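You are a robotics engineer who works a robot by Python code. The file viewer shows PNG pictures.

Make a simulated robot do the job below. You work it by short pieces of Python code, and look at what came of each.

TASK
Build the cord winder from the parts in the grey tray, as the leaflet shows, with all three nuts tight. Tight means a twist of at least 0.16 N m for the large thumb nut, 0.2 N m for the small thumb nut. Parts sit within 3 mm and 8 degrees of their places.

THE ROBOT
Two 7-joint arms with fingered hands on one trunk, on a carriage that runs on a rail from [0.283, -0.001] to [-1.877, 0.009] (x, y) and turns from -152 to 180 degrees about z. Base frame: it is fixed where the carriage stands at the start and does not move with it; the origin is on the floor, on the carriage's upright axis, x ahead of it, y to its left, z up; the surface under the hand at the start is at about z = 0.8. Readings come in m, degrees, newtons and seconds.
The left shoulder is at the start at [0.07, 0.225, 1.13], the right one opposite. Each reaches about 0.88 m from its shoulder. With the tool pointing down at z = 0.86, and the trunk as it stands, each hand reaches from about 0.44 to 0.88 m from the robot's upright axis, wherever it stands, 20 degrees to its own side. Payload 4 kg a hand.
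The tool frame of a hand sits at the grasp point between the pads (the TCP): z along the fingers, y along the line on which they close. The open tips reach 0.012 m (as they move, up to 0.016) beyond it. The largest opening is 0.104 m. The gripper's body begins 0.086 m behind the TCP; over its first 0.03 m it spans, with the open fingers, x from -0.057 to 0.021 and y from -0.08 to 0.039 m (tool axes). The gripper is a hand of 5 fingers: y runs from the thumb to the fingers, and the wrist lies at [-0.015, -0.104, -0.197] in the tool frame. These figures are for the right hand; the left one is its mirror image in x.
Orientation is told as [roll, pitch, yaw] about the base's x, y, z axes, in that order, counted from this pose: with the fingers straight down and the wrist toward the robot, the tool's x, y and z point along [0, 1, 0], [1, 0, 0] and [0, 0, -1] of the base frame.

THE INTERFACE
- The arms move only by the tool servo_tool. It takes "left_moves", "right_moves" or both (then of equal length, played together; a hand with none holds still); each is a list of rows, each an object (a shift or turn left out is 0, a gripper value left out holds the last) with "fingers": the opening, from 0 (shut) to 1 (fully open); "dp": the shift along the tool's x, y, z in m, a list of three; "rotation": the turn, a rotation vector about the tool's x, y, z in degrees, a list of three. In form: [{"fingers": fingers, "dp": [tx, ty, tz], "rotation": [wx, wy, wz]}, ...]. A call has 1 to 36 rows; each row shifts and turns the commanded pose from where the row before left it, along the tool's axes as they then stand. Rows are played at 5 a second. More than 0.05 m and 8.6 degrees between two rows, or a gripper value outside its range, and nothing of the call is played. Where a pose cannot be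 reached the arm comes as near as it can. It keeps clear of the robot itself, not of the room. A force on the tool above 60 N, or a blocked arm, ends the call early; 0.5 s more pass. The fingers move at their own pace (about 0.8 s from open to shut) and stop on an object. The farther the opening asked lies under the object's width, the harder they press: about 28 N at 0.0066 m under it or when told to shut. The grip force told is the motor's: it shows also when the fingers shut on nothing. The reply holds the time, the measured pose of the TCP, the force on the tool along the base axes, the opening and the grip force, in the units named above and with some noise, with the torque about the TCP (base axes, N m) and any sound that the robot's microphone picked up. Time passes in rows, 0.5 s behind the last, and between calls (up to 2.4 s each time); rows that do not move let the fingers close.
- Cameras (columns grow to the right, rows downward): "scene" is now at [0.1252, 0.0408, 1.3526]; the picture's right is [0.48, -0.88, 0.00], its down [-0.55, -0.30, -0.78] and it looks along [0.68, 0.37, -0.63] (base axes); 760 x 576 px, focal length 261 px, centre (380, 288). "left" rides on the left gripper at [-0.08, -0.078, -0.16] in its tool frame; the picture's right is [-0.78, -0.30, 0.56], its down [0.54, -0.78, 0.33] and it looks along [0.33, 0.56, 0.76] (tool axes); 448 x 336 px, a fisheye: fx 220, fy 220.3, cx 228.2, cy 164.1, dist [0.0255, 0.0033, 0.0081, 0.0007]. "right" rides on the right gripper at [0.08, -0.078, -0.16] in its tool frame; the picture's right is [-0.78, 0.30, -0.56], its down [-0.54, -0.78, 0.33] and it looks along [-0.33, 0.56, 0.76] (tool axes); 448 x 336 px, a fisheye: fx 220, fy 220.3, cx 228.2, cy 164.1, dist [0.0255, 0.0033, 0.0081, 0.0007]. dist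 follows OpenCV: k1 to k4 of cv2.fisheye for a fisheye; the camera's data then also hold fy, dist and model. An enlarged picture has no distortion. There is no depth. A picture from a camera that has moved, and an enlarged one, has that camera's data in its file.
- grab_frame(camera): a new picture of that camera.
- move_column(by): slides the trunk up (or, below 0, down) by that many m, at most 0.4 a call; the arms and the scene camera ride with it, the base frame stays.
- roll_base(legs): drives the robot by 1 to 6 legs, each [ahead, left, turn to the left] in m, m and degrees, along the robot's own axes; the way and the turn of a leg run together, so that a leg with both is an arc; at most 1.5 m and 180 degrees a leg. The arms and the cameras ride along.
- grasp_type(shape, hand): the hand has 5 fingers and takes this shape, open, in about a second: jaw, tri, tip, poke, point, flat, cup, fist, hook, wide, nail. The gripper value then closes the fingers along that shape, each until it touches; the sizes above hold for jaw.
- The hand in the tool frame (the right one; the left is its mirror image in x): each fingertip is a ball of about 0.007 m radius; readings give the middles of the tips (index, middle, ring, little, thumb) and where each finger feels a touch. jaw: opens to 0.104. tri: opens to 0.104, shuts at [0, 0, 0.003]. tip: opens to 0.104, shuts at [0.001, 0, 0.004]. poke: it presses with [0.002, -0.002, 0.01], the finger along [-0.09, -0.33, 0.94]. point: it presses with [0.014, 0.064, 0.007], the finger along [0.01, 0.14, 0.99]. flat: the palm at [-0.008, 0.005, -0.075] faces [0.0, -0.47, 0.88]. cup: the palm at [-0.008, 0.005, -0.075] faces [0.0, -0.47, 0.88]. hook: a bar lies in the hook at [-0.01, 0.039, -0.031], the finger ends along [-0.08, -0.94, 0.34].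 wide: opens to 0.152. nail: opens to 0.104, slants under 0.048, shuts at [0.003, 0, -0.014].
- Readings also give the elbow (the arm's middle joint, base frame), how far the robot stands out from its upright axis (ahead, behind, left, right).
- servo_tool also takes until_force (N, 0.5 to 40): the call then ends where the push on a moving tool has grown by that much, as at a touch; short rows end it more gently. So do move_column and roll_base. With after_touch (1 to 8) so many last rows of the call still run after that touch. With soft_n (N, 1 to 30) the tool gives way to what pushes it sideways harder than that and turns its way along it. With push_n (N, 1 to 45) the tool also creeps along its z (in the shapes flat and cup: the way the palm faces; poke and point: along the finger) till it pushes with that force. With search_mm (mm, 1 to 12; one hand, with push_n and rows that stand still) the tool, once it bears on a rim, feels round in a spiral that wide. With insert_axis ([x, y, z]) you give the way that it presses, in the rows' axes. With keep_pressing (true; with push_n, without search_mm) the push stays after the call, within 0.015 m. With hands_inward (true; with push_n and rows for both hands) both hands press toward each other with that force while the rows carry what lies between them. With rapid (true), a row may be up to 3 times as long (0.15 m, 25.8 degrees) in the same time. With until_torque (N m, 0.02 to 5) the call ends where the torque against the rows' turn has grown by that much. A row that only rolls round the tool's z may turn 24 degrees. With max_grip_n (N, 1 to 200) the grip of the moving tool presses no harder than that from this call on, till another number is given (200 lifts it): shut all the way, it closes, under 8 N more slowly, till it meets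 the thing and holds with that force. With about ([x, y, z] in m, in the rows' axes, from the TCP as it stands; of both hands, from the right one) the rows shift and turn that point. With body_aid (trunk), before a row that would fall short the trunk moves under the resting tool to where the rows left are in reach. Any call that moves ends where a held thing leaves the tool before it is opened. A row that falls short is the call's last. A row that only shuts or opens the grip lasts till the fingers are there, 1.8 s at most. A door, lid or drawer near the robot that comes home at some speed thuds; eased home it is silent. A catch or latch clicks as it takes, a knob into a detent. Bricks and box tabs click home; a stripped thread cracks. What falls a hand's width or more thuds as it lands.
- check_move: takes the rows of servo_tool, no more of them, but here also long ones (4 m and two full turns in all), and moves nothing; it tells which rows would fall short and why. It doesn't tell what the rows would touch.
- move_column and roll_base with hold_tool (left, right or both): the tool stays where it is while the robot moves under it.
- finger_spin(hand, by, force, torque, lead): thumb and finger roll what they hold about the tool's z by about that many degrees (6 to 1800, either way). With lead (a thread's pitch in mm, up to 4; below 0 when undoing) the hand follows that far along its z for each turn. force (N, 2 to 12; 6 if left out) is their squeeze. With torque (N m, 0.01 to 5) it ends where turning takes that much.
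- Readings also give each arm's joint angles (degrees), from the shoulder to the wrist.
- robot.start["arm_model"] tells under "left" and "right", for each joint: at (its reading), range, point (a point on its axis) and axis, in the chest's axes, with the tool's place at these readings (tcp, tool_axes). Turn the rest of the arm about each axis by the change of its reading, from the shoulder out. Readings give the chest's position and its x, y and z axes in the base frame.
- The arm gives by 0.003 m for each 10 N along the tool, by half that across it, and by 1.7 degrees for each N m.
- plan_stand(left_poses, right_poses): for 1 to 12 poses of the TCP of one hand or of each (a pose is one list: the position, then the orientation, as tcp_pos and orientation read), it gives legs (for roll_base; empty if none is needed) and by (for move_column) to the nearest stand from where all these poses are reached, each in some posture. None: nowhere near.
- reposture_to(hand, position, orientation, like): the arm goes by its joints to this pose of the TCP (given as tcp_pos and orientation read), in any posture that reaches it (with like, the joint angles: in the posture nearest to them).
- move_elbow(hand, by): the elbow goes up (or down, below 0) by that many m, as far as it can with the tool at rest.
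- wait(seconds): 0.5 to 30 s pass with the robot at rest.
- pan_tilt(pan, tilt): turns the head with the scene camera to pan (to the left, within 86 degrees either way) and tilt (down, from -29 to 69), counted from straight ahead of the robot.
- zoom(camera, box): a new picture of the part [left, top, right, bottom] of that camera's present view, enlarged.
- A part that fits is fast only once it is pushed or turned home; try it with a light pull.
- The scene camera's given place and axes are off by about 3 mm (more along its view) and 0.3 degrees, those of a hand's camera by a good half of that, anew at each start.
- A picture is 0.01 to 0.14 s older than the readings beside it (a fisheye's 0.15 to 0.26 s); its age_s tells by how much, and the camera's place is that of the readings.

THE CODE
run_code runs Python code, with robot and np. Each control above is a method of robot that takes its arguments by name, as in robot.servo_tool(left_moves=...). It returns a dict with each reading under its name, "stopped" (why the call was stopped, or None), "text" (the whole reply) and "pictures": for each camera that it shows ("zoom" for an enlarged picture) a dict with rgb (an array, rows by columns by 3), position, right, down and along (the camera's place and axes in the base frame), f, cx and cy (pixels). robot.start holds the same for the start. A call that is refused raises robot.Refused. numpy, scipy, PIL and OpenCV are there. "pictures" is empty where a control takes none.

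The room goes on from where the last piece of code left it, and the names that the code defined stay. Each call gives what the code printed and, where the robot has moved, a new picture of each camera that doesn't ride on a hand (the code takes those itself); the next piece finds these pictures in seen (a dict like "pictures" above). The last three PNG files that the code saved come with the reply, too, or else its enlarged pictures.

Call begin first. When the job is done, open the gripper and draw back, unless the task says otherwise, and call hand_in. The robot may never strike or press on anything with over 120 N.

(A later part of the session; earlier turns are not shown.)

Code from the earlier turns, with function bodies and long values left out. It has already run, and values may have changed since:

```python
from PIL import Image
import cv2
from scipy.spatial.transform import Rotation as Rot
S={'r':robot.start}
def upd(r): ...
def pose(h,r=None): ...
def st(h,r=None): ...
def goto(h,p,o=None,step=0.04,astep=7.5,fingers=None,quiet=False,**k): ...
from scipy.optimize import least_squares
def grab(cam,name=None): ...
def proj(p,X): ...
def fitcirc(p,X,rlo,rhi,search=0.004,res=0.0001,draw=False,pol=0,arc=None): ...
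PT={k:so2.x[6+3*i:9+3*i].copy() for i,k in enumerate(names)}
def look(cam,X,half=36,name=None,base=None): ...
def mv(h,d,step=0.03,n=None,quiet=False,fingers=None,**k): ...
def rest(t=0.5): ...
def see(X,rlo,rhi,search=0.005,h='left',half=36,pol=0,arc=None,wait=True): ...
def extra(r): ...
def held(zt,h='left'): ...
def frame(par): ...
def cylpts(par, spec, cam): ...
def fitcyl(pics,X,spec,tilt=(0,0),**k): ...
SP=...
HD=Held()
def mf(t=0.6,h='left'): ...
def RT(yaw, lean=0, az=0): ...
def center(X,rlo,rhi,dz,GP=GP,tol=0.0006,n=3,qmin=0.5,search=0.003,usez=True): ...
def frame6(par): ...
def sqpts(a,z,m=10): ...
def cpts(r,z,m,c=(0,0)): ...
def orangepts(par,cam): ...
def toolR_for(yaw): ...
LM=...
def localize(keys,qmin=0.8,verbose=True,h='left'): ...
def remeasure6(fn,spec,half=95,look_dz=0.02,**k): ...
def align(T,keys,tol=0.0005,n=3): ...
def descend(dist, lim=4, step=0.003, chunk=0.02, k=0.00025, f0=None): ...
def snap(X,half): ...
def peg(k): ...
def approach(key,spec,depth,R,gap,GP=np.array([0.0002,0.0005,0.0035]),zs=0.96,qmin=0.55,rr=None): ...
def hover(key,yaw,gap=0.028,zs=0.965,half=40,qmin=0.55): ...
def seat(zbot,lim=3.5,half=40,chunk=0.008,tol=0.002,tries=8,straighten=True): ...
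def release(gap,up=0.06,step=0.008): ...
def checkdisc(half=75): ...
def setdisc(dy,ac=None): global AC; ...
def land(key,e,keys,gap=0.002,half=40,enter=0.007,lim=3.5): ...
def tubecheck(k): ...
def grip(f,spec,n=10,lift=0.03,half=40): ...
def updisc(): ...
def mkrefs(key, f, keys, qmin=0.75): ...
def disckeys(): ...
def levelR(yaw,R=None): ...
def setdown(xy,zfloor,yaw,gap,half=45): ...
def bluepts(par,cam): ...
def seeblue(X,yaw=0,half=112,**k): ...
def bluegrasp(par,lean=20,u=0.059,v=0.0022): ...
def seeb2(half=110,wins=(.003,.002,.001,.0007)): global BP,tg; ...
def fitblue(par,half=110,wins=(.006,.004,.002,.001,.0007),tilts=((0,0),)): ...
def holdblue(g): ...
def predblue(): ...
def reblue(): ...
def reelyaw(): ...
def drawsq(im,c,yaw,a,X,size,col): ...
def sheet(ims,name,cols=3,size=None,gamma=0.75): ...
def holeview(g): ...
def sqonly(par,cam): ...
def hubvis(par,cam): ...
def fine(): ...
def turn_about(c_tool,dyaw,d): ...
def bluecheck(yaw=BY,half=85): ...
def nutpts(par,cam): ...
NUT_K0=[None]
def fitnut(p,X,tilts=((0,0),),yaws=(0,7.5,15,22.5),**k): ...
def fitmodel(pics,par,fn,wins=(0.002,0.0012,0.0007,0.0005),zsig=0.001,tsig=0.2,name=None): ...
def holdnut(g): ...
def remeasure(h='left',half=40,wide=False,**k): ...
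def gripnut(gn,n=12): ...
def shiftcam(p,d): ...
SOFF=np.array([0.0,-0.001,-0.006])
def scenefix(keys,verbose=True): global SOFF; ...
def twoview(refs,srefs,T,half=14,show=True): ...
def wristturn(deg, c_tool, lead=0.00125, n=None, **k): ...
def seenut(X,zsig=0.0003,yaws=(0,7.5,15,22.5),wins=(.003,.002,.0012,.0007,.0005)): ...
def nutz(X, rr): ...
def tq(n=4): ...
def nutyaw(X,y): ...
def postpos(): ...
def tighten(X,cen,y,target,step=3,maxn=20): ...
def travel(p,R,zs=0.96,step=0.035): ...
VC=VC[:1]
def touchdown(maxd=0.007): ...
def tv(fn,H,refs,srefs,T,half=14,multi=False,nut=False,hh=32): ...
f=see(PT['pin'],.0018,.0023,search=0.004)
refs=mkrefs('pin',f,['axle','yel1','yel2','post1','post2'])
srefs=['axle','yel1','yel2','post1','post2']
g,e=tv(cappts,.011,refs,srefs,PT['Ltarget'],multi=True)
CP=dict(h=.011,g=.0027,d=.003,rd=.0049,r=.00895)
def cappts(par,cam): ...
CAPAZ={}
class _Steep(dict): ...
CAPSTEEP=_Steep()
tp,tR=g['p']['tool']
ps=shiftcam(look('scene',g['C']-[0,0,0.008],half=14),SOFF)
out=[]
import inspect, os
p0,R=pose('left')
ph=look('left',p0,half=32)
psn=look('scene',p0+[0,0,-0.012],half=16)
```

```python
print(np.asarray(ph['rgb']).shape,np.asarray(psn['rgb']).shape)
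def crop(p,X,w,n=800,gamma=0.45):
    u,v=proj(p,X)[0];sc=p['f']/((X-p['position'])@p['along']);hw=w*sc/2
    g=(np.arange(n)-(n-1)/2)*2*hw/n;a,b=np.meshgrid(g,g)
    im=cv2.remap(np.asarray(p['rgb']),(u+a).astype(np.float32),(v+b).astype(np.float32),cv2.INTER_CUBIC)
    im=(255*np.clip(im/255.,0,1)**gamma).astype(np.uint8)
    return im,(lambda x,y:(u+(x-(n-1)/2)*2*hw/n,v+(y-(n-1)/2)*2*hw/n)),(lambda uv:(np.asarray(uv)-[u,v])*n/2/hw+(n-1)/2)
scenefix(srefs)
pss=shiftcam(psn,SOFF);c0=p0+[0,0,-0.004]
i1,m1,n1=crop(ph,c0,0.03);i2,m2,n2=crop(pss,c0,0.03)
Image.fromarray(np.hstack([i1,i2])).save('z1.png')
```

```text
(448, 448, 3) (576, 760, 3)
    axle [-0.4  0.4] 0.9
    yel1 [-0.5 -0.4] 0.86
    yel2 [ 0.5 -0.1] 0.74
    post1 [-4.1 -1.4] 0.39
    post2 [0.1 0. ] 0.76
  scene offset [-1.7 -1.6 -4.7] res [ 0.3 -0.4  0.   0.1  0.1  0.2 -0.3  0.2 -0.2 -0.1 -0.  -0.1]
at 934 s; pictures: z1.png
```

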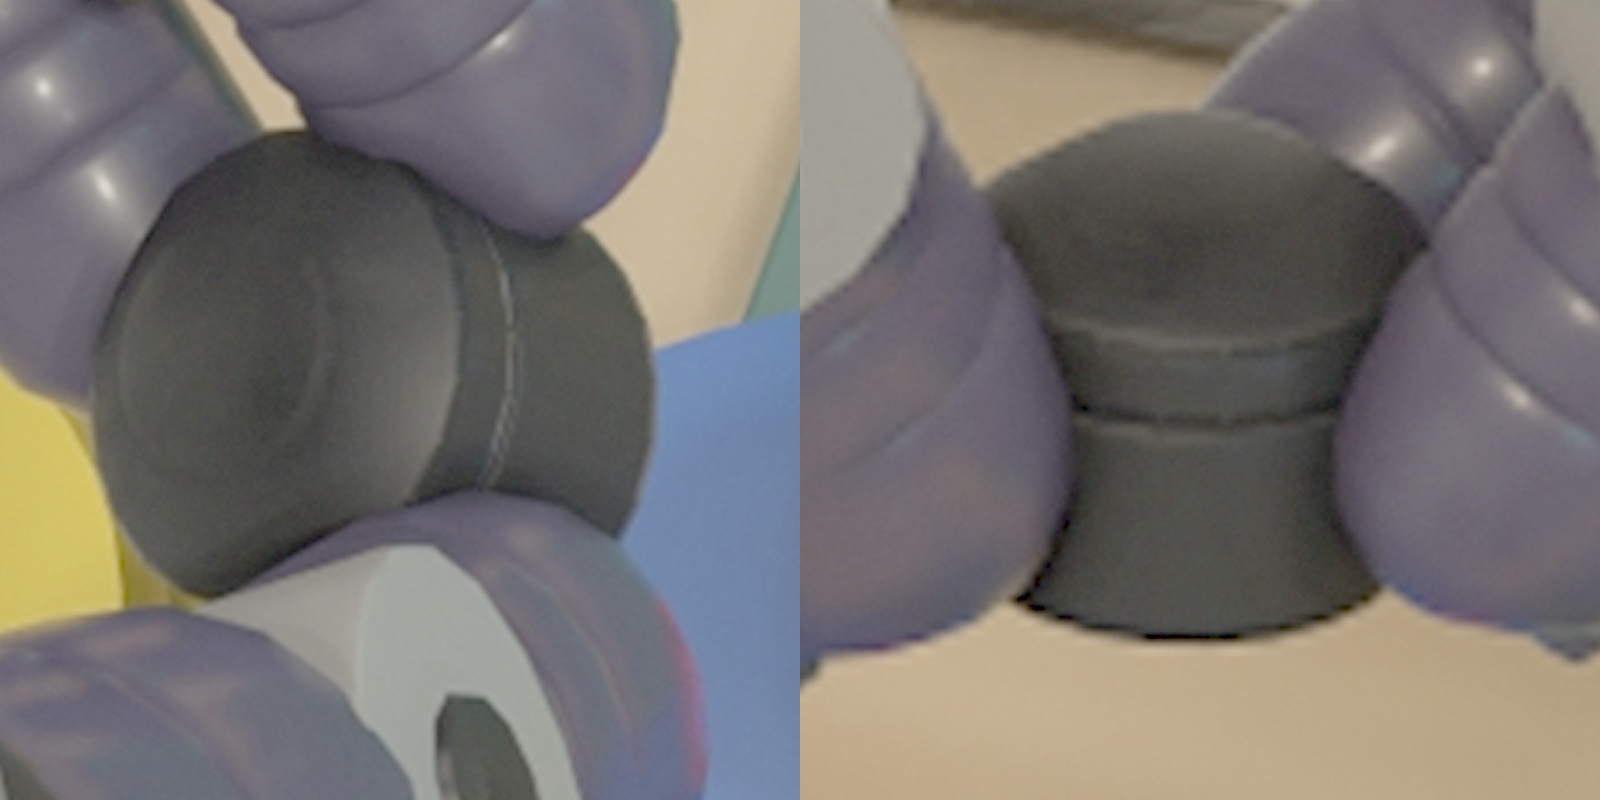

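```python
pk={0:{'bot':[(590,235),(625,280),(645,330),(656,385),(652,450),(640,505),(622,538)],
'gr':[(492,238),(507,280),(515,340),(513,400),(503,450),(490,485)],
'rim':[(438,205),(455,255),(461,310),(457,380),(440,440),(412,495),(280,132),(230,152),(175,190),(135,255),(105,320),(93,390),(100,470),(130,545),(170,580),(210,597)],
'top':[(305,250),(325,290),(327,350),(305,410),(275,450),(120,390)]},
1:{'bot':[(215,600),(280,625),(340,635),(400,638),(460,633),(520,620),(580,595)],
'gr':[(275,408),(330,418),(400,423),(470,420),(535,408)],
'rim':[(250,322),(320,340),(400,349),(480,345),(560,325)],
'top':[(320,125),(390,111),(460,120)]}}
th=np.linspace(0,2*np.pi,720)
def circs(x):
    R=frame(x);c=x[:3];r,h,g,d,rd=x[5:10]
    return {k:np.c_[rr*np.cos(th),rr*np.sin(th),np.full(len(th),z)]@R.T+c for k,(rr,z) in {'bot':(r,-h),'gr':(r,-g),'rim':(r,0),'top':(rd,d)}.items()}
def res(x):
    C=circs(x);o=[]
    for i,(p,nn) in enumerate(((ph,n1),(shiftcam(pss,x[10:13]),n2))):
        for k,pts_ in pk[i].items():
            uv=nn(proj(p,C[k]))
            for q in pts_:
                j=np.argmin(np.linalg.norm(uv-q,axis=1));t=uv[(j+1)%719]-uv[j-1 if j else 718];t/=np.linalg.norm(t)
                o.append((t[0]*(q[1]-uv[j,1])-t[1]*(q[0]-uv[j,0]))/3*(0.5 if k=='top' else 1))
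    return np.r_[o,(x[5]-.009)/.0002,(x[6]-.011)/.0004,(x[7]-.003)/.001,(x[8]-.003)/.001,(x[9]-.005)/.001,x[10:13]/.0007]
for t0 in ((0,0),(10,10),(-5,15)):
    so=least_squares(res,np.r_[p0,np.radians(t0),.009,.011,.003,.003,.005,0,0,0],x_scale=[1e-3]*3+[.03]*2+[1e-3]*8,diff_step=None);x=so.x
    print(x[:3].round(4),np.degrees(x[3:5]).round(1),(x[5:]*1000).round(2),round(so.cost,1))
C=circs(x);ims=[]
for im,p,nn in ((i1,ph,n1),(i2,shiftcam(pss,x[10:13]),n2)):
    im=im.copy()
    for k in C:
        for u,v in nn(proj(p,C[k][::10])): cv2.circle(im,(int(u),int(v)),2,(255,0,0),-1)
    ims.append(im)
Image.fromarray(np.hstack(ims)).save('z1.png');print(frame(x)[:,2], ph['tool'][1].T@frame(x)[:,2])
```

```text
[0.7749 0.196  0.9613] [-0.1  6.4] [ 8.81 11.93  3.15  2.88  4.89  0.34 -0.64 -0.03] 14.6
[0.7749 0.196  0.9613] [-0.1  6.4] [ 8.81 11.93  3.15  2.88  4.89  0.34 -0.64 -0.03] 14.6
[0.7749 0.196  0.9613] [-0.1  6.4] [ 8.81 11.93  3.15  2.88  4.89  0.34 -0.64 -0.03] 14.6
[0.11177364 0.0015017  0.99373256] [ 0.08302411  0.07502408 -0.99371947]
at 934 s; pictures: z1.png
```

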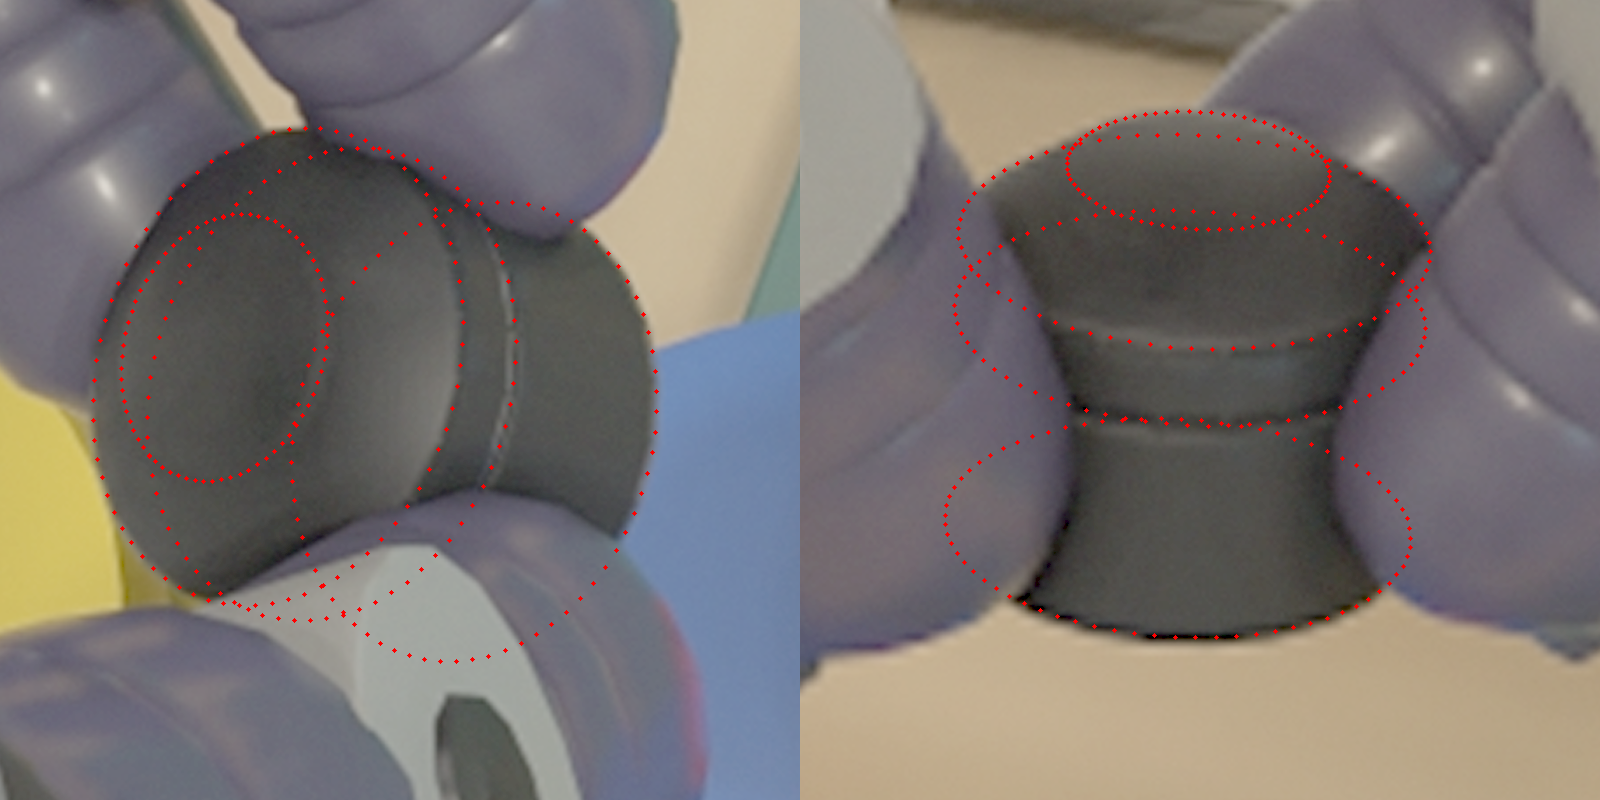

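```python
CP.update(h=.01195,g=.0031,d=.0029,rd=.0049,r=.00885);SP['cap']=(.00885,0,.01195)
tp,tR=ph['tool'];HD.top=tR.T@(x[:3]-tp);HD.ax=tR.T@frame(x)[:,2];HD.bot=HD.top-HD.ax*CP['h'];HD.spec=SP['cap'];HD.nut=False
print(HD.top*1000,HD.bot*1000)
def cappts(par,cam):
    R=frame(par);v=R.T@(cam-par[:3]);az=np.arctan2(v[1],v[0]);steep=np.linalg.norm(v)<0.35;L=[]
    def arc(r,z,a0,a1,m):
        th=az+np.linspace(a0,a1,m);L.append((np.c_[r*np.cos(th),r*np.sin(th),np.full(m,z)],np.c_[-np.sin(th),np.cos(th),0*th]))
    r=CP['r'];arc(r,0,-.7,.7,14);arc(r,-CP['g'],-.55,.55,14);arc(r,-CP['h'],-.8,.8,20)
    if steep: arc(r,0,1.6,2*np.pi-1.6,30);arc(CP['rd'],CP['d'],-1.3,1.3,8)
    else: arc(r,0,1.9,2.3,5);arc(r,0,-2.3,-1.9,5);arc(CP['rd'],CP['d'],np.pi-.9,np.pi+.9,10)
    return np.vstack([l[0] for l in L])@R.T+par[:3],np.vstack([l[1] for l in L])@R.T
T=np.array([0.7715,0.1959,0.916])
R=levelR(-45);goto('left',T+[0,0,0.010]-R@HD.bot,R,step=0.008,astep=3)
g,e=tv(cappts,CP['h'],refs,srefs,T)
```

```text
[ 1.46899019  0.57845315 -1.16974981] [ 0.47685202 -0.31808456 10.70519785]
left t=935.3 p=[0.7697, 0.1944, 0.937] o=[4.7, -4.2, -45.1] F=[-0.1, -0.4, 0.1] T=[-0.02, 0.01, 0.01] gap=0.0084 ff=9.7 stop=None
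  scene offset [-1.7 -1.7 -4.6] res [ 0.2 -0.4 -0.   0.   0.2  0.2 -0.1  0.1 -0.2]
  top [ 1.6  0.2 -1. ] tilt [ 0.5 -0.1] q 0.75 err [-0.1  0.6 -9.6]
at 936 s; pictures: scene, z1.png
```

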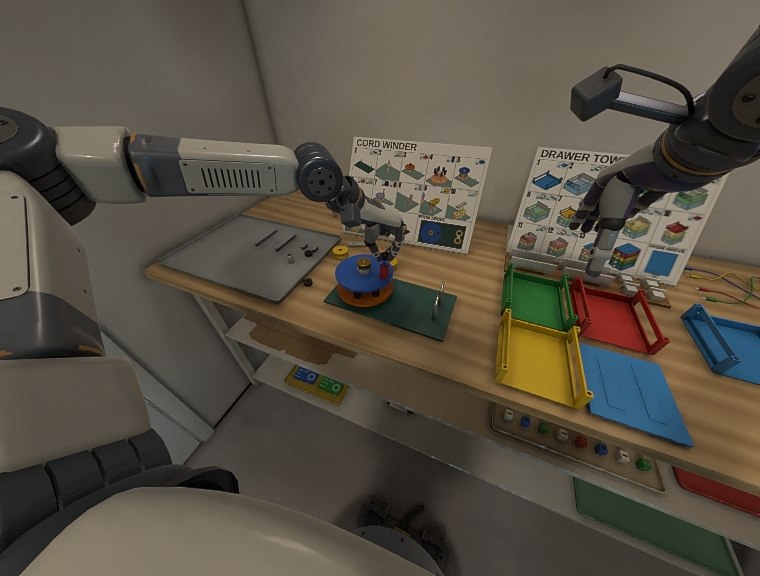

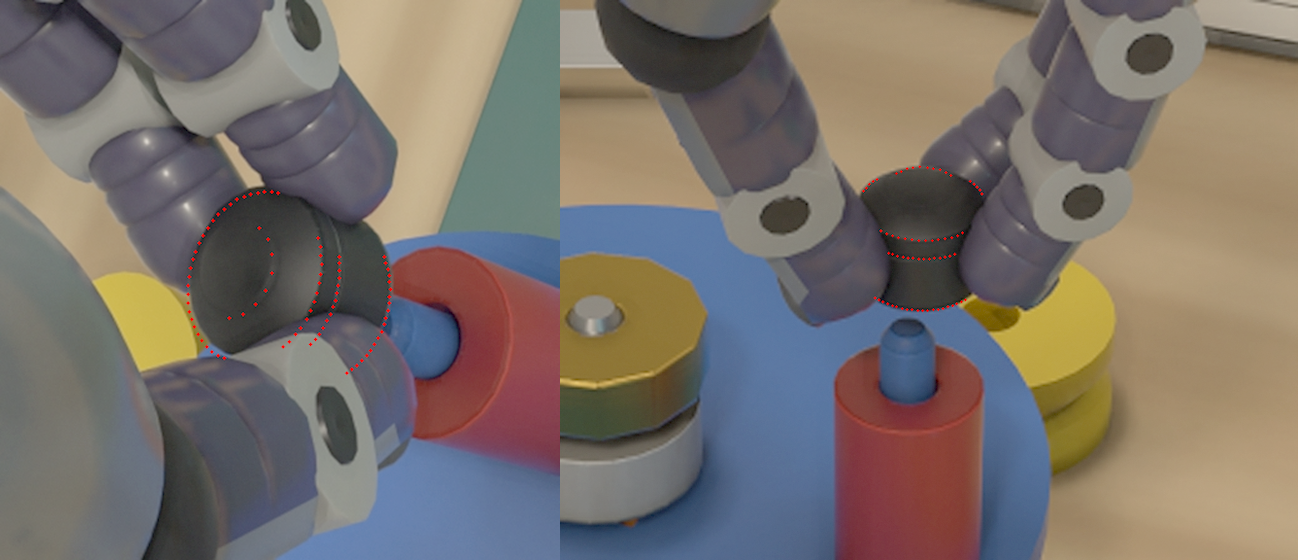

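```python
def pinpts(par,cam):
    R=frame(par);v=R.T@(cam-par[:3]);az=np.arctan2(v[1],v[0]);L=[]
    def arc(r,z,a0,a1,m):
        th=az+np.linspace(a0,a1,m);L.append((np.c_[r*np.cos(th),r*np.sin(th),np.full(m,z)],np.c_[-np.sin(th),np.cos(th),0*th]))
    arc(.004,-.0115,-1.4,1.4,14)
    for sg in (-1,1):
        t=az+sg*np.pi/2;z=-np.linspace(.004,.011,8);L.append((np.c_[np.full(8,.004*np.cos(t)),np.full(8,.004*np.sin(t)),z],np.tile([0,0,1.],(8,1))))
    return np.vstack([l[0] for l in L])@R.T+par[:3],np.vstack([l[1] for l in L])@R.T
ph=g['p'];tp,tR=ph['tool'];ps_=shiftcam(look('scene',T,half=14),SOFF)
for pp in (ph,ps_):
    f=fitcirc(pp,np.r_[T[:2],0.9045],.0106,.0111,search=.004,draw=True);print(f['C'].round(4),f['r'],f['q'])
gp=fitmodel([ph,ps_],np.r_[T,0,0],pinpts,tsig=0.001,zsig=0.0003);print(gp['C'].round(4),gp['q'])
gc=fitmodel([ph,ps_],g['par'],cappts,zsig=0.002,wins=(.0007,.0004));print(gc['C'].round(4),gc['q'],gc['tilt'])
sheet(gp['ims'],'z1.png',size=700,gamma=.55)
```

```text
[0.772  0.196  0.9045] 0.011058602815864009 0.5972222222222222
[0.7723 0.1972 0.9045] 0.010905721640275284 0.6527777777777778
[0.7712 0.1964 0.9163] 0.6166666666666667
[0.7715 0.1952 0.9376] 0.7467532467532467 [ 0.18047851 -0.12085911]
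at 936 s; pictures: z1.png
```

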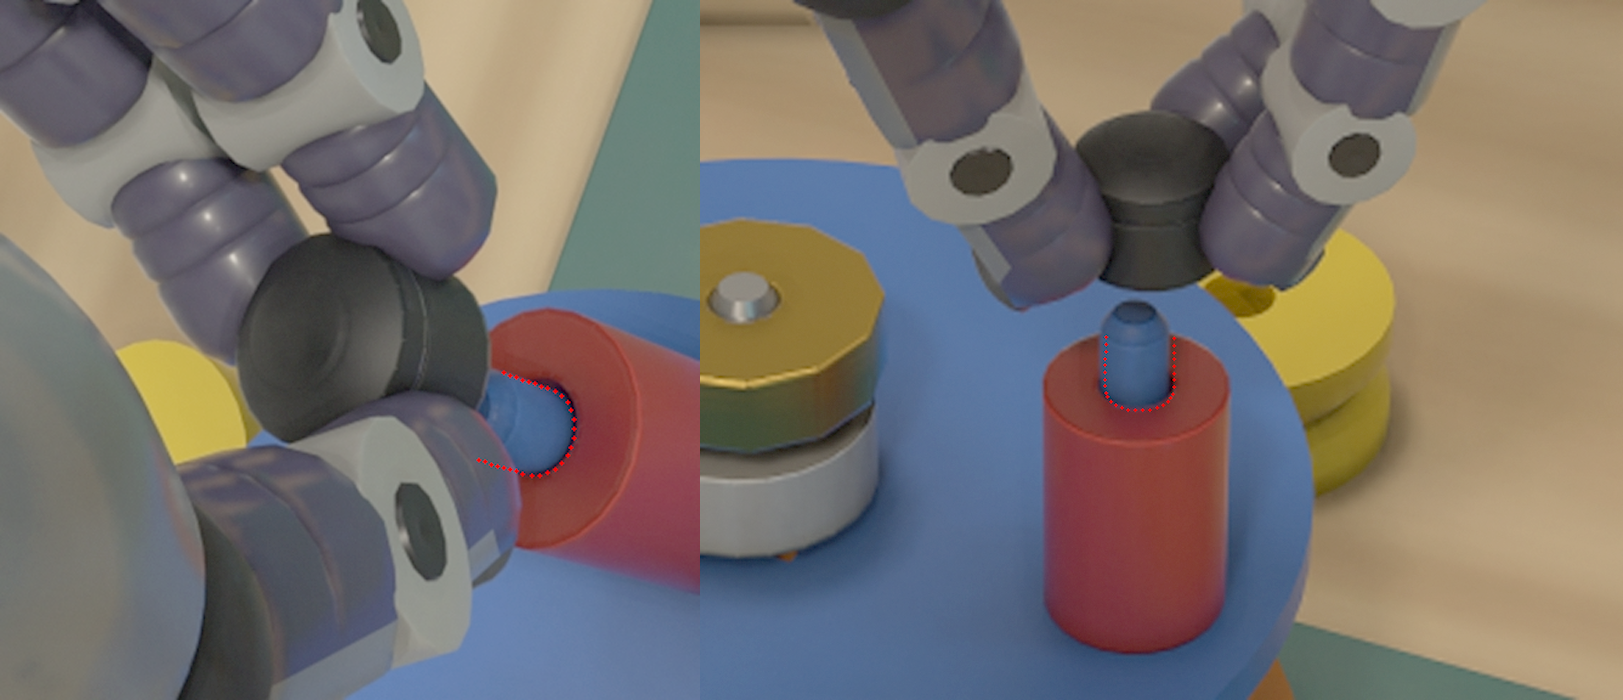

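```python
mv('left',[-0.0002,0.0016,-0.005],step=0.002)
rest()
def capview():
    ph=look('left',held(0.005),half=32);tp,tR=ph['tool'];ps_=shiftcam(look('scene',T+[0,0,0.003],half=12),SOFF)
    a=fitmodel([ph],np.r_[T,0,0],pinpts,tsig=0.001,zsig=0.0001);b=fitmodel([ps_],np.r_[a['C'],0,0],pinpts,tsig=0.001,zsig=0.0001)
    d=a['C']-b['C'];ps_=shiftcam(ps_,d);print(' pin',a['C'].round(4),round(a['q'],2),'scene shift',(d*1000).round(1),round(b['q'],2))
    ax=tR@HD.ax;gc=fitmodel([ph,ps_],np.r_[tp+tR@HD.top,-ax[1],ax[0]],cappts,zsig=0.002,wins=(.0012,.0007,.0004))
    bot=gc['C']-gc['axis']*CP['h'];e=a['C']-bot;print(' cap top',(tR.T@(gc['C']-tp)*1000).round(1),'tilt',gc['tilt'].round(1),'q',round(gc['q'],2),'err',(e*1000).round(1))
    sheet(gc['ims'],'z1.png',size=700,gamma=.55);return gc,e
gc,e=capview()
```

```text
left t=937.3 p=[0.7702, 0.1964, 0.9314] o=[4.7, -4.2, -45.1] F=[0.3, 0.0, 0.4] T=[0.0, 0.01, -0.03] gap=0.0084 ff=9.9 stop=None
 pin [0.7709 0.1961 0.916 ] 0.8 scene shift [-0.9 -1.1 -0. ] 0.97
 cap top [ 1.6  0.8 -0.6] tilt [-0.9  0. ] q 0.86 err [-1.3  0.2 -4.2]
at 938 s; pictures: scene, z1.png
```

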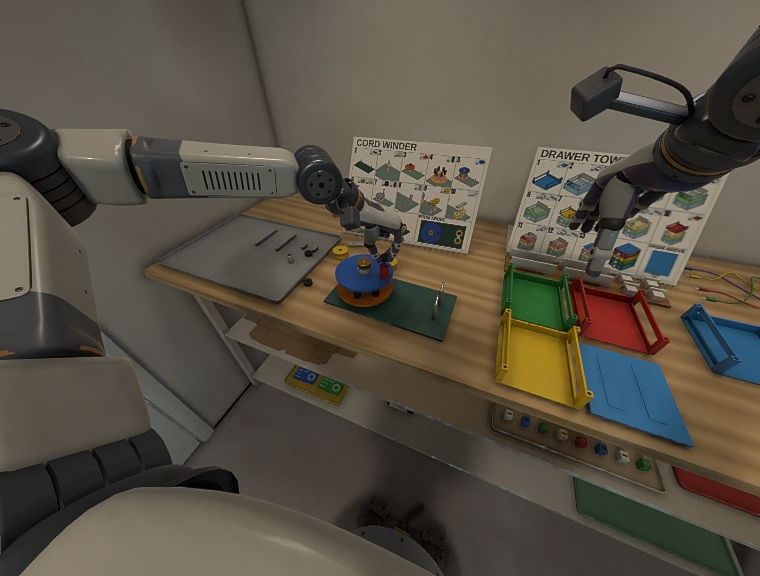

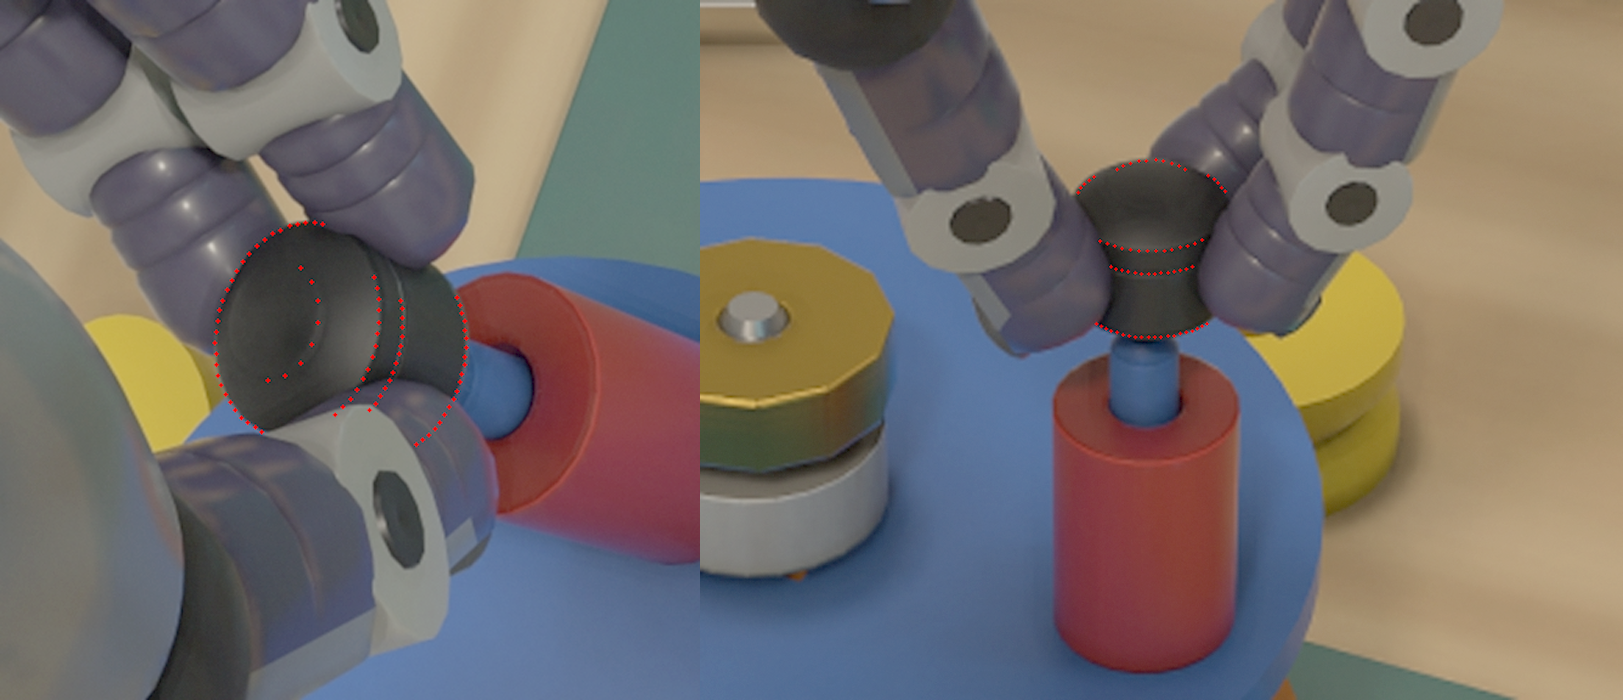

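```python
mv('left',[-0.0011,0.0003,-0.003],step=0.002);rest();gc,e=capview()
if np.hypot(*e[:2])>0.0006:
    mv('left',[e[0],e[1],0]);rest();gc,e=capview()
r=mv('left',[0,0,e[2]-0.008],step=0.001,until_force=3.5);print(extra(r));print(mf());gc,e=capview()
```

```text
left t=938.5 p=[0.77, 0.1969, 0.928] o=[4.7, -4.2, -45.1] F=[0.2, 0.1, 0.0] T=[0.0, 0.0, 0.03] gap=0.0084 ff=9.7 stop=None
 pin [0.7706 0.1955 0.916 ] 0.77 scene shift [-1.2 -1.7 -0. ] 0.93
 cap top [2.  1.4 0.3] tilt [-0.9  0.3] q 0.88 err [-1.6 -1.4 -0.5]
left t=939.4 p=[0.7681, 0.195, 0.928] o=[4.7, -4.2, -45.1] F=[0.1, 0.1, 1.3] T=[-0.04, -0.01, 0.02] gap=0.0084 ff=10.0 stop=None
 pin [0.7714 0.196  0.916 ] 0.67 scene shift [-0.3 -1.1 -0. ] 0.9
 cap top [ 1.2  0.7 -1.2] tilt [-1.1  0.1] q 0.88 err [ 1.3  1.1 -1.8]
left t=942.3 p=[0.7671, 0.1934, 0.9204] o=[4.7, -4.2, -45.1] F=[0.6, 0.7, -0.4] T=[0.05, -0.04, 0.02] gap=0.0076 ff=10.4 stop=None
{'left_touch': [[-0.0048, 0.0059, 0.0025], [0.0056, 0.0077, 0.0024], None, None, [0.0003, -0.008, 0.0021]]}
[0.71 0.18 0.14]
 pin [0.7722 0.1949 0.916 ] 0.7 scene shift [ 2.9  0.7 -0. ] 0.67
 cap top [2.  1.4 0.6] tilt [ 0.5 -0.8] q 0.75 err [2.4 1.  8.4]
at 943 s; pictures: scene, z1.png
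```

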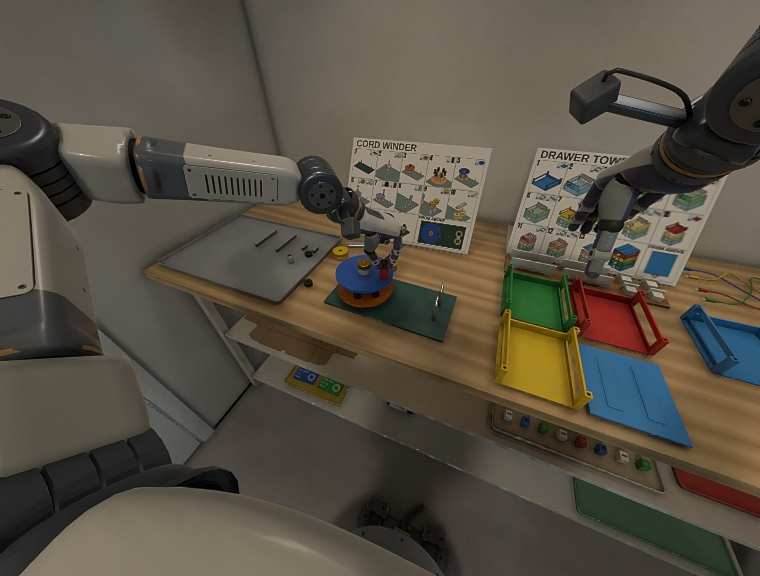

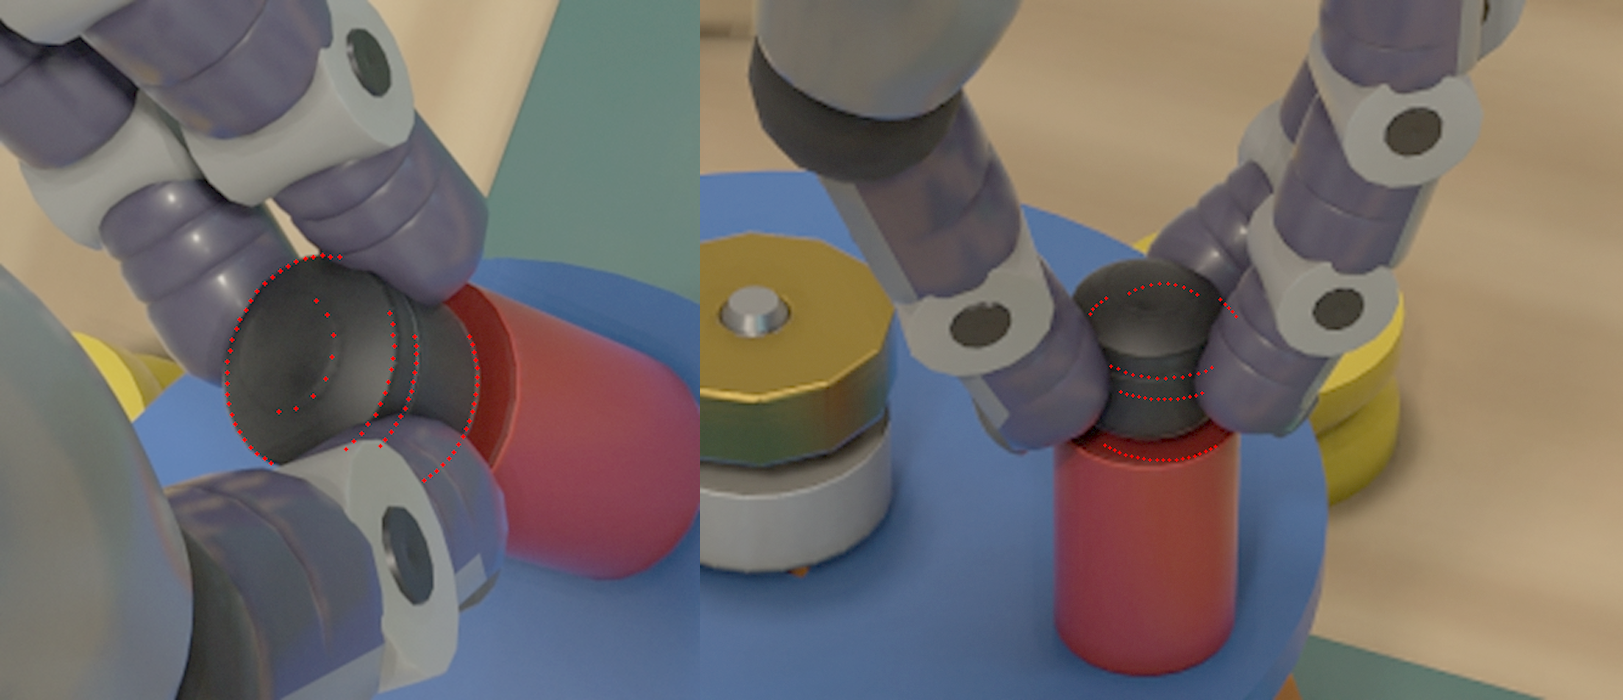

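```python
r=mv('left',[0.0007,0.0007,-0.004],step=0.0007,until_force=3.5);print(extra(r));print(mf())
def capz():
    ph=look('left',held(0.005),half=32);ps_=shiftcam(look('scene',T+[0,0,-0.008],half=10),SOFF)
    sheet([ph,ps_],'z1.png',size=700,gamma=.55);return ph,ps_
ph,ps_=capz()
```

```text
left t=944.3 p=[0.7671, 0.1951, 0.9162] o=[4.7, -4.3, -45.1] F=[0.1, -0.5, 2.2] T=[-0.01, -0.02, 0.02] gap=0.009 ff=10.3 stop=None
{'left_touch': [[-0.0056, 0.0068, 0.0032], [0.0065, 0.0084, 0.0031], None, None, [0.0011, -0.0081, 0.0025]]}
[-0.13 -0.15  2.91]
at 945 s; pictures: scene, z1.png
```

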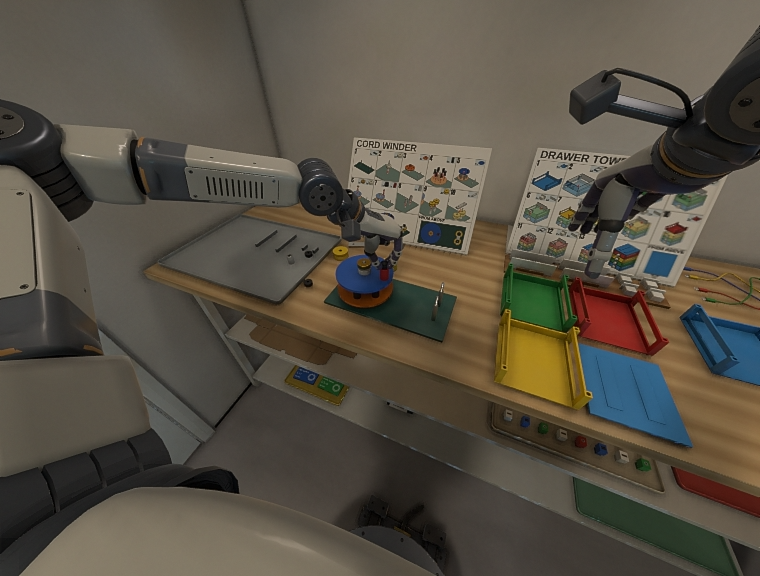

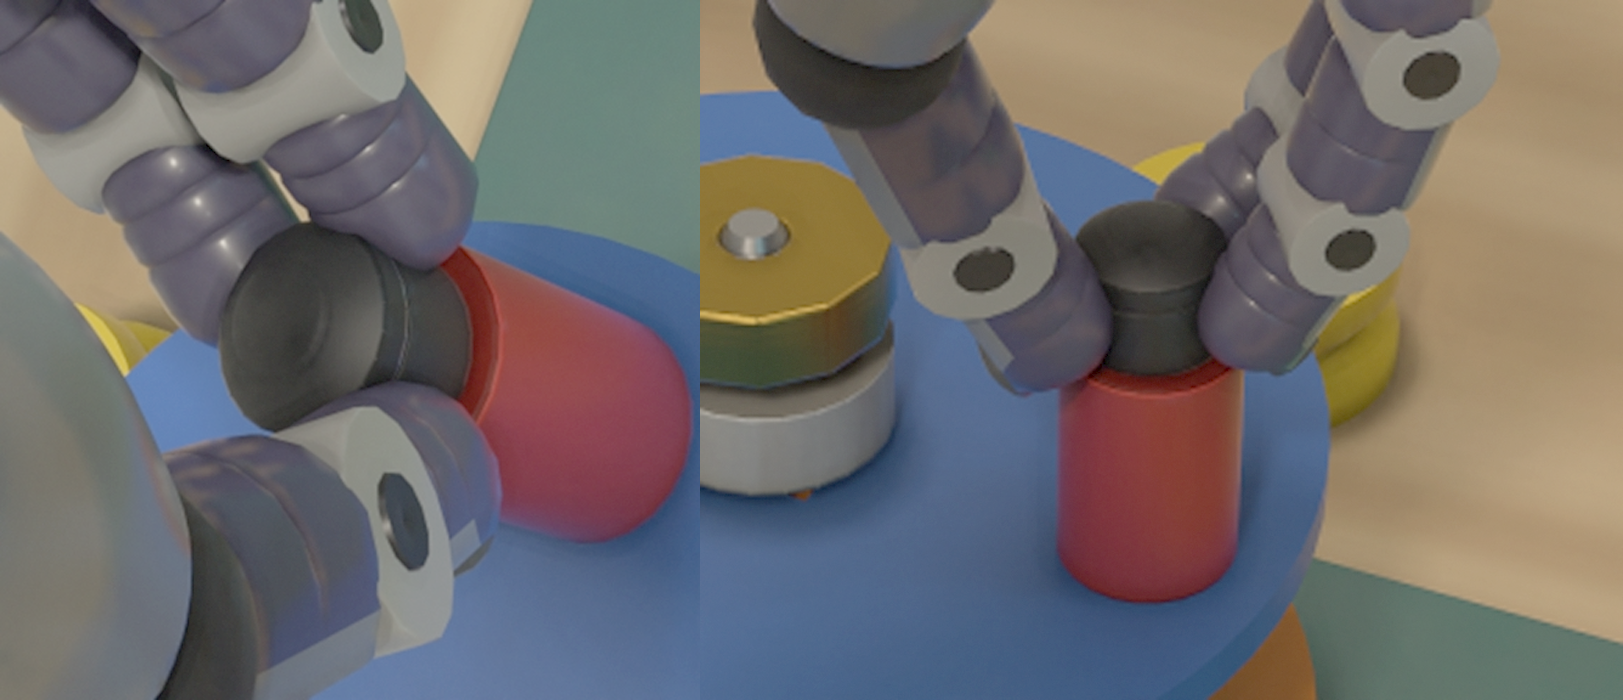

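```python
release(0.026,up=0.05)
goto('left',[0.765,0.196,0.975],RT(-45))
rest()
def capmeas():
    scenefix(srefs,verbose=False)
    ph=look('left',T,half=32);ps_=shiftcam(look('scene',T+[0,0,-0.008],half=10),SOFF)
    out=[]
    a=fitcyl([ph],np.r_[T[:2],0.9045],SP['red'],zsig=0.0001,tsig=.001);b=fitcyl([ps_],a['C'],SP['red'],zsig=.0001,tsig=.001);ps_=shiftcam(ps_,a['C']-b['C'])
    best=None
    for z in (0.9165,0.918,0.9195,0.921):
        g=fitmodel([ph,ps_],np.r_[a['C'][:2],z,0,0],cappts,zsig=0.002,wins=(.001,.0007,.0004))
        if best is None or g['q']>best['q']: best=g
    print('red',a['C'].round(4),round(a['q'],2),round(b['q'],2),'cap rim',best['C'].round(4),best['tilt'].round(1),round(best['q'],2))
    sheet(best['ims'],'z1.png',size=700,gamma=.55)
capmeas()
lz=robot.zoom(camera='scene',box=[340,135,500,255])['pictures']['zoom'];sheet([lz],'z2.png',size=1100)
```

```text
opened 0.0259 None
left t=952.6 p=[0.7659, 0.1954, 0.9764] o=[0.4, 0.0, -45.1] F=[-0.1, -0.1, 0.3] T=[0.01, 0.02, -0.01] gap=0.0259 ff=0.0 stop=None
  scene offset [-1.8 -1.6 -4.6] res [ 0.3 -0.4  0.1  0.1  0.1  0.2 -0.3  0.2 -0.2 -0.1 -0.  -0.1]
red [0.7699 0.1949 0.9045] 0.71 0.63 cap rim [0.7689 0.195  0.9197] [-1.4  1.6] 0.96
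at 953 s; pictures: scene, z1.png, z2.png
```

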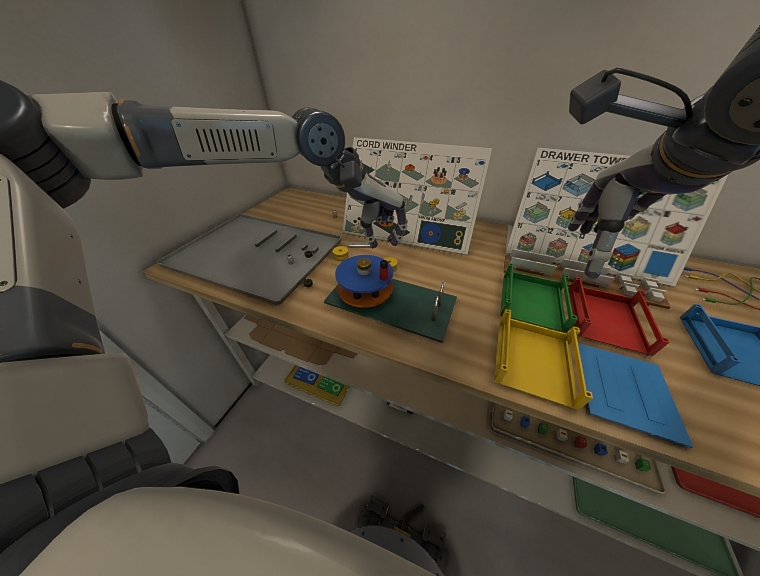

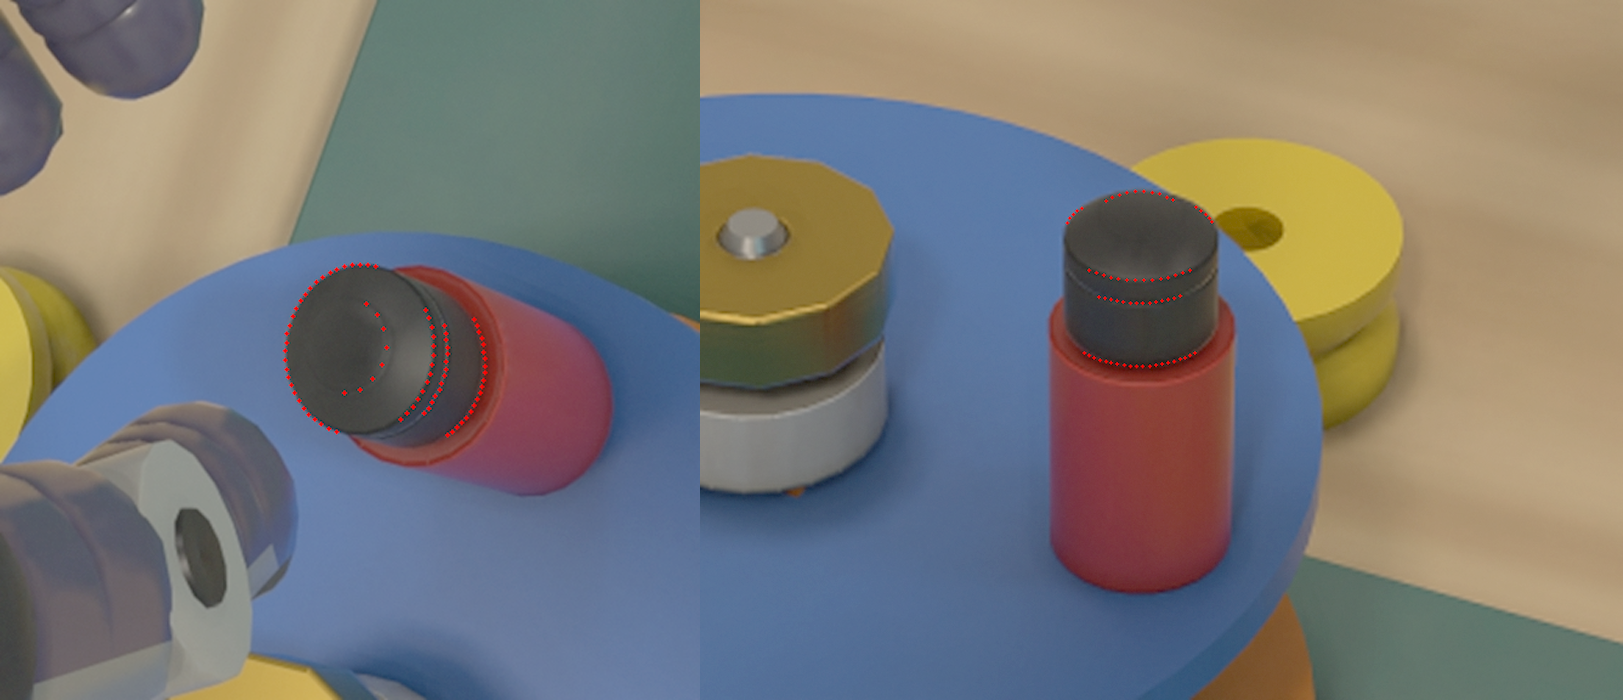

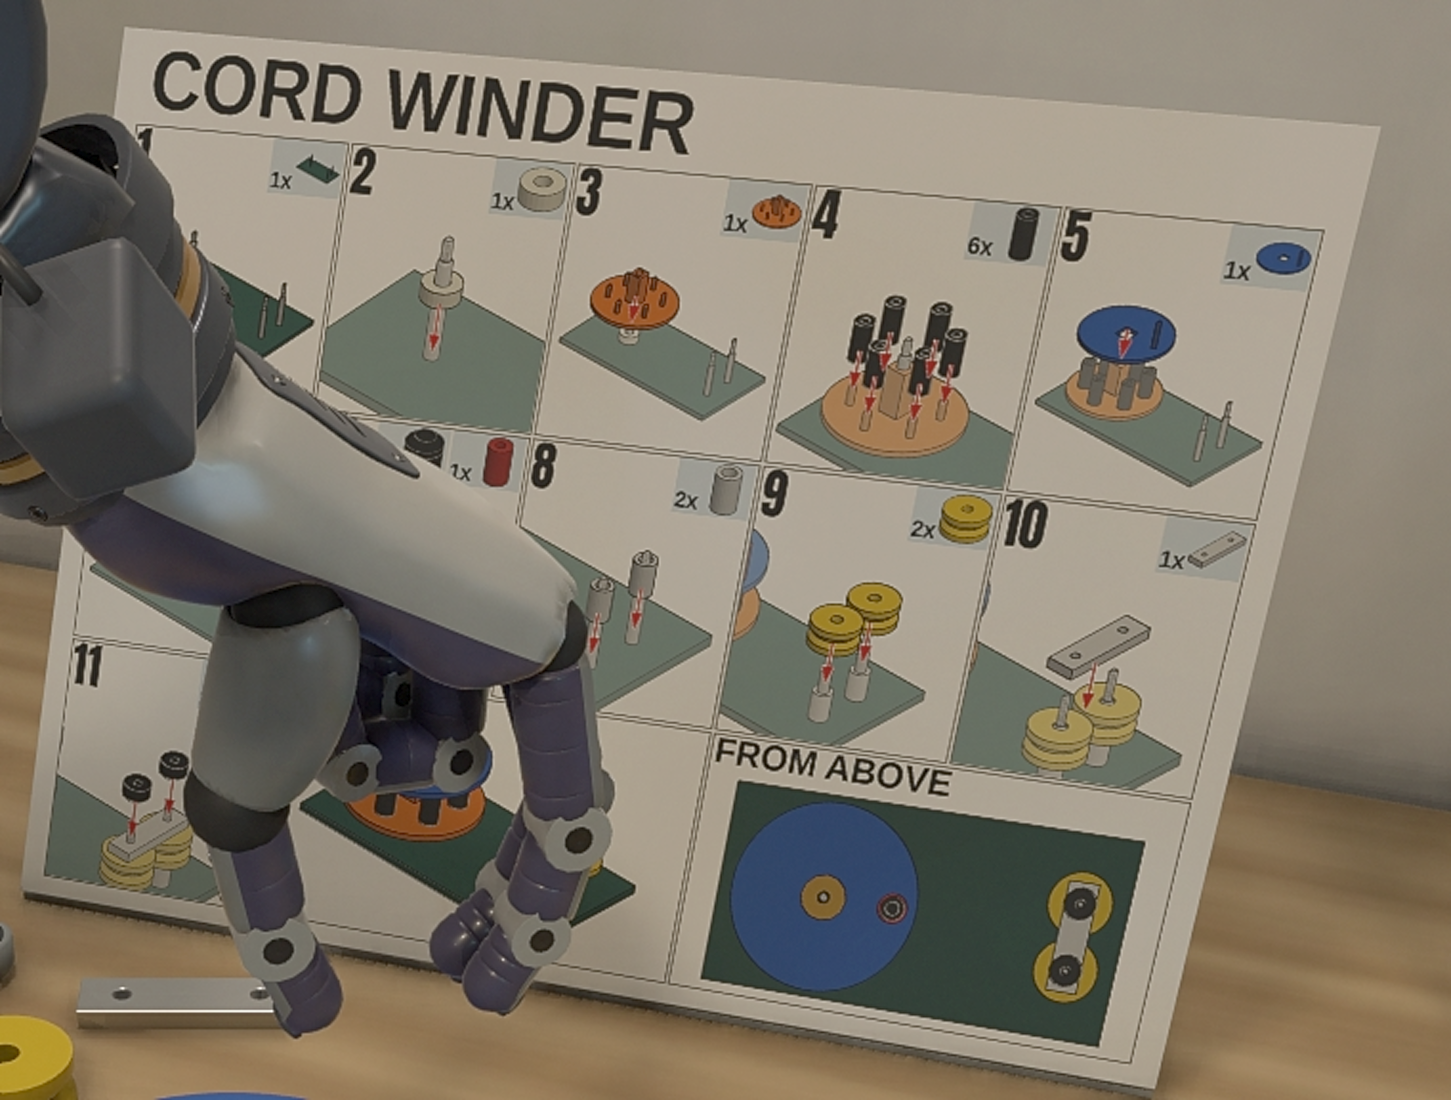

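```python
r=upd(robot.grasp_type(shape='poke',hand='left'));print({k:v for k,v in r.items() if 'left' in k and 'tip' in k})
R=RT(-45);PK=np.array([-0.002,-0.002,0.01]);CT=np.array([0.7697,0.1952,0.9226])
goto('left',CT+[0,0,0.010]-R@PK,R,step=0.015);rest()
ph=look('left',CT,half=32);ps_=shiftcam(look('scene',CT,half=12),SOFF);sheet([ph,ps_],'z1.png',size=700,gamma=.55)
print({k:v for k,v in S['r'].items() if 'left' in k and 'tip' in k})
```

```text
{'left_fingertips': [[-0.001, 0.0056, 0.0051], [0.009, -0.0025, -0.0449], [0.0246, -0.0064, -0.0513], [0.0384, -0.0083, -0.0558], [-0.0098, 0.0009, -0.039]]}
left t=955.7 p=[0.774, 0.1975, 0.9422] o=[0.0, 0.2, -45.0] F=[-0.6, 0.2, -1.0] T=[-0.02, -0.01, 0.02] gap=0.0 ff=0.1 stop=None
{'left_fingertips': [[-0.002, 0.0009, 0.0028], [0.0091, -0.0038, -0.0471], [0.025, -0.0072, -0.0553], [0.0369, -0.0092, -0.062], [-0.0054, -0.0025, -0.0412]]}
at 956 s; pictures: scene, z1.png
```

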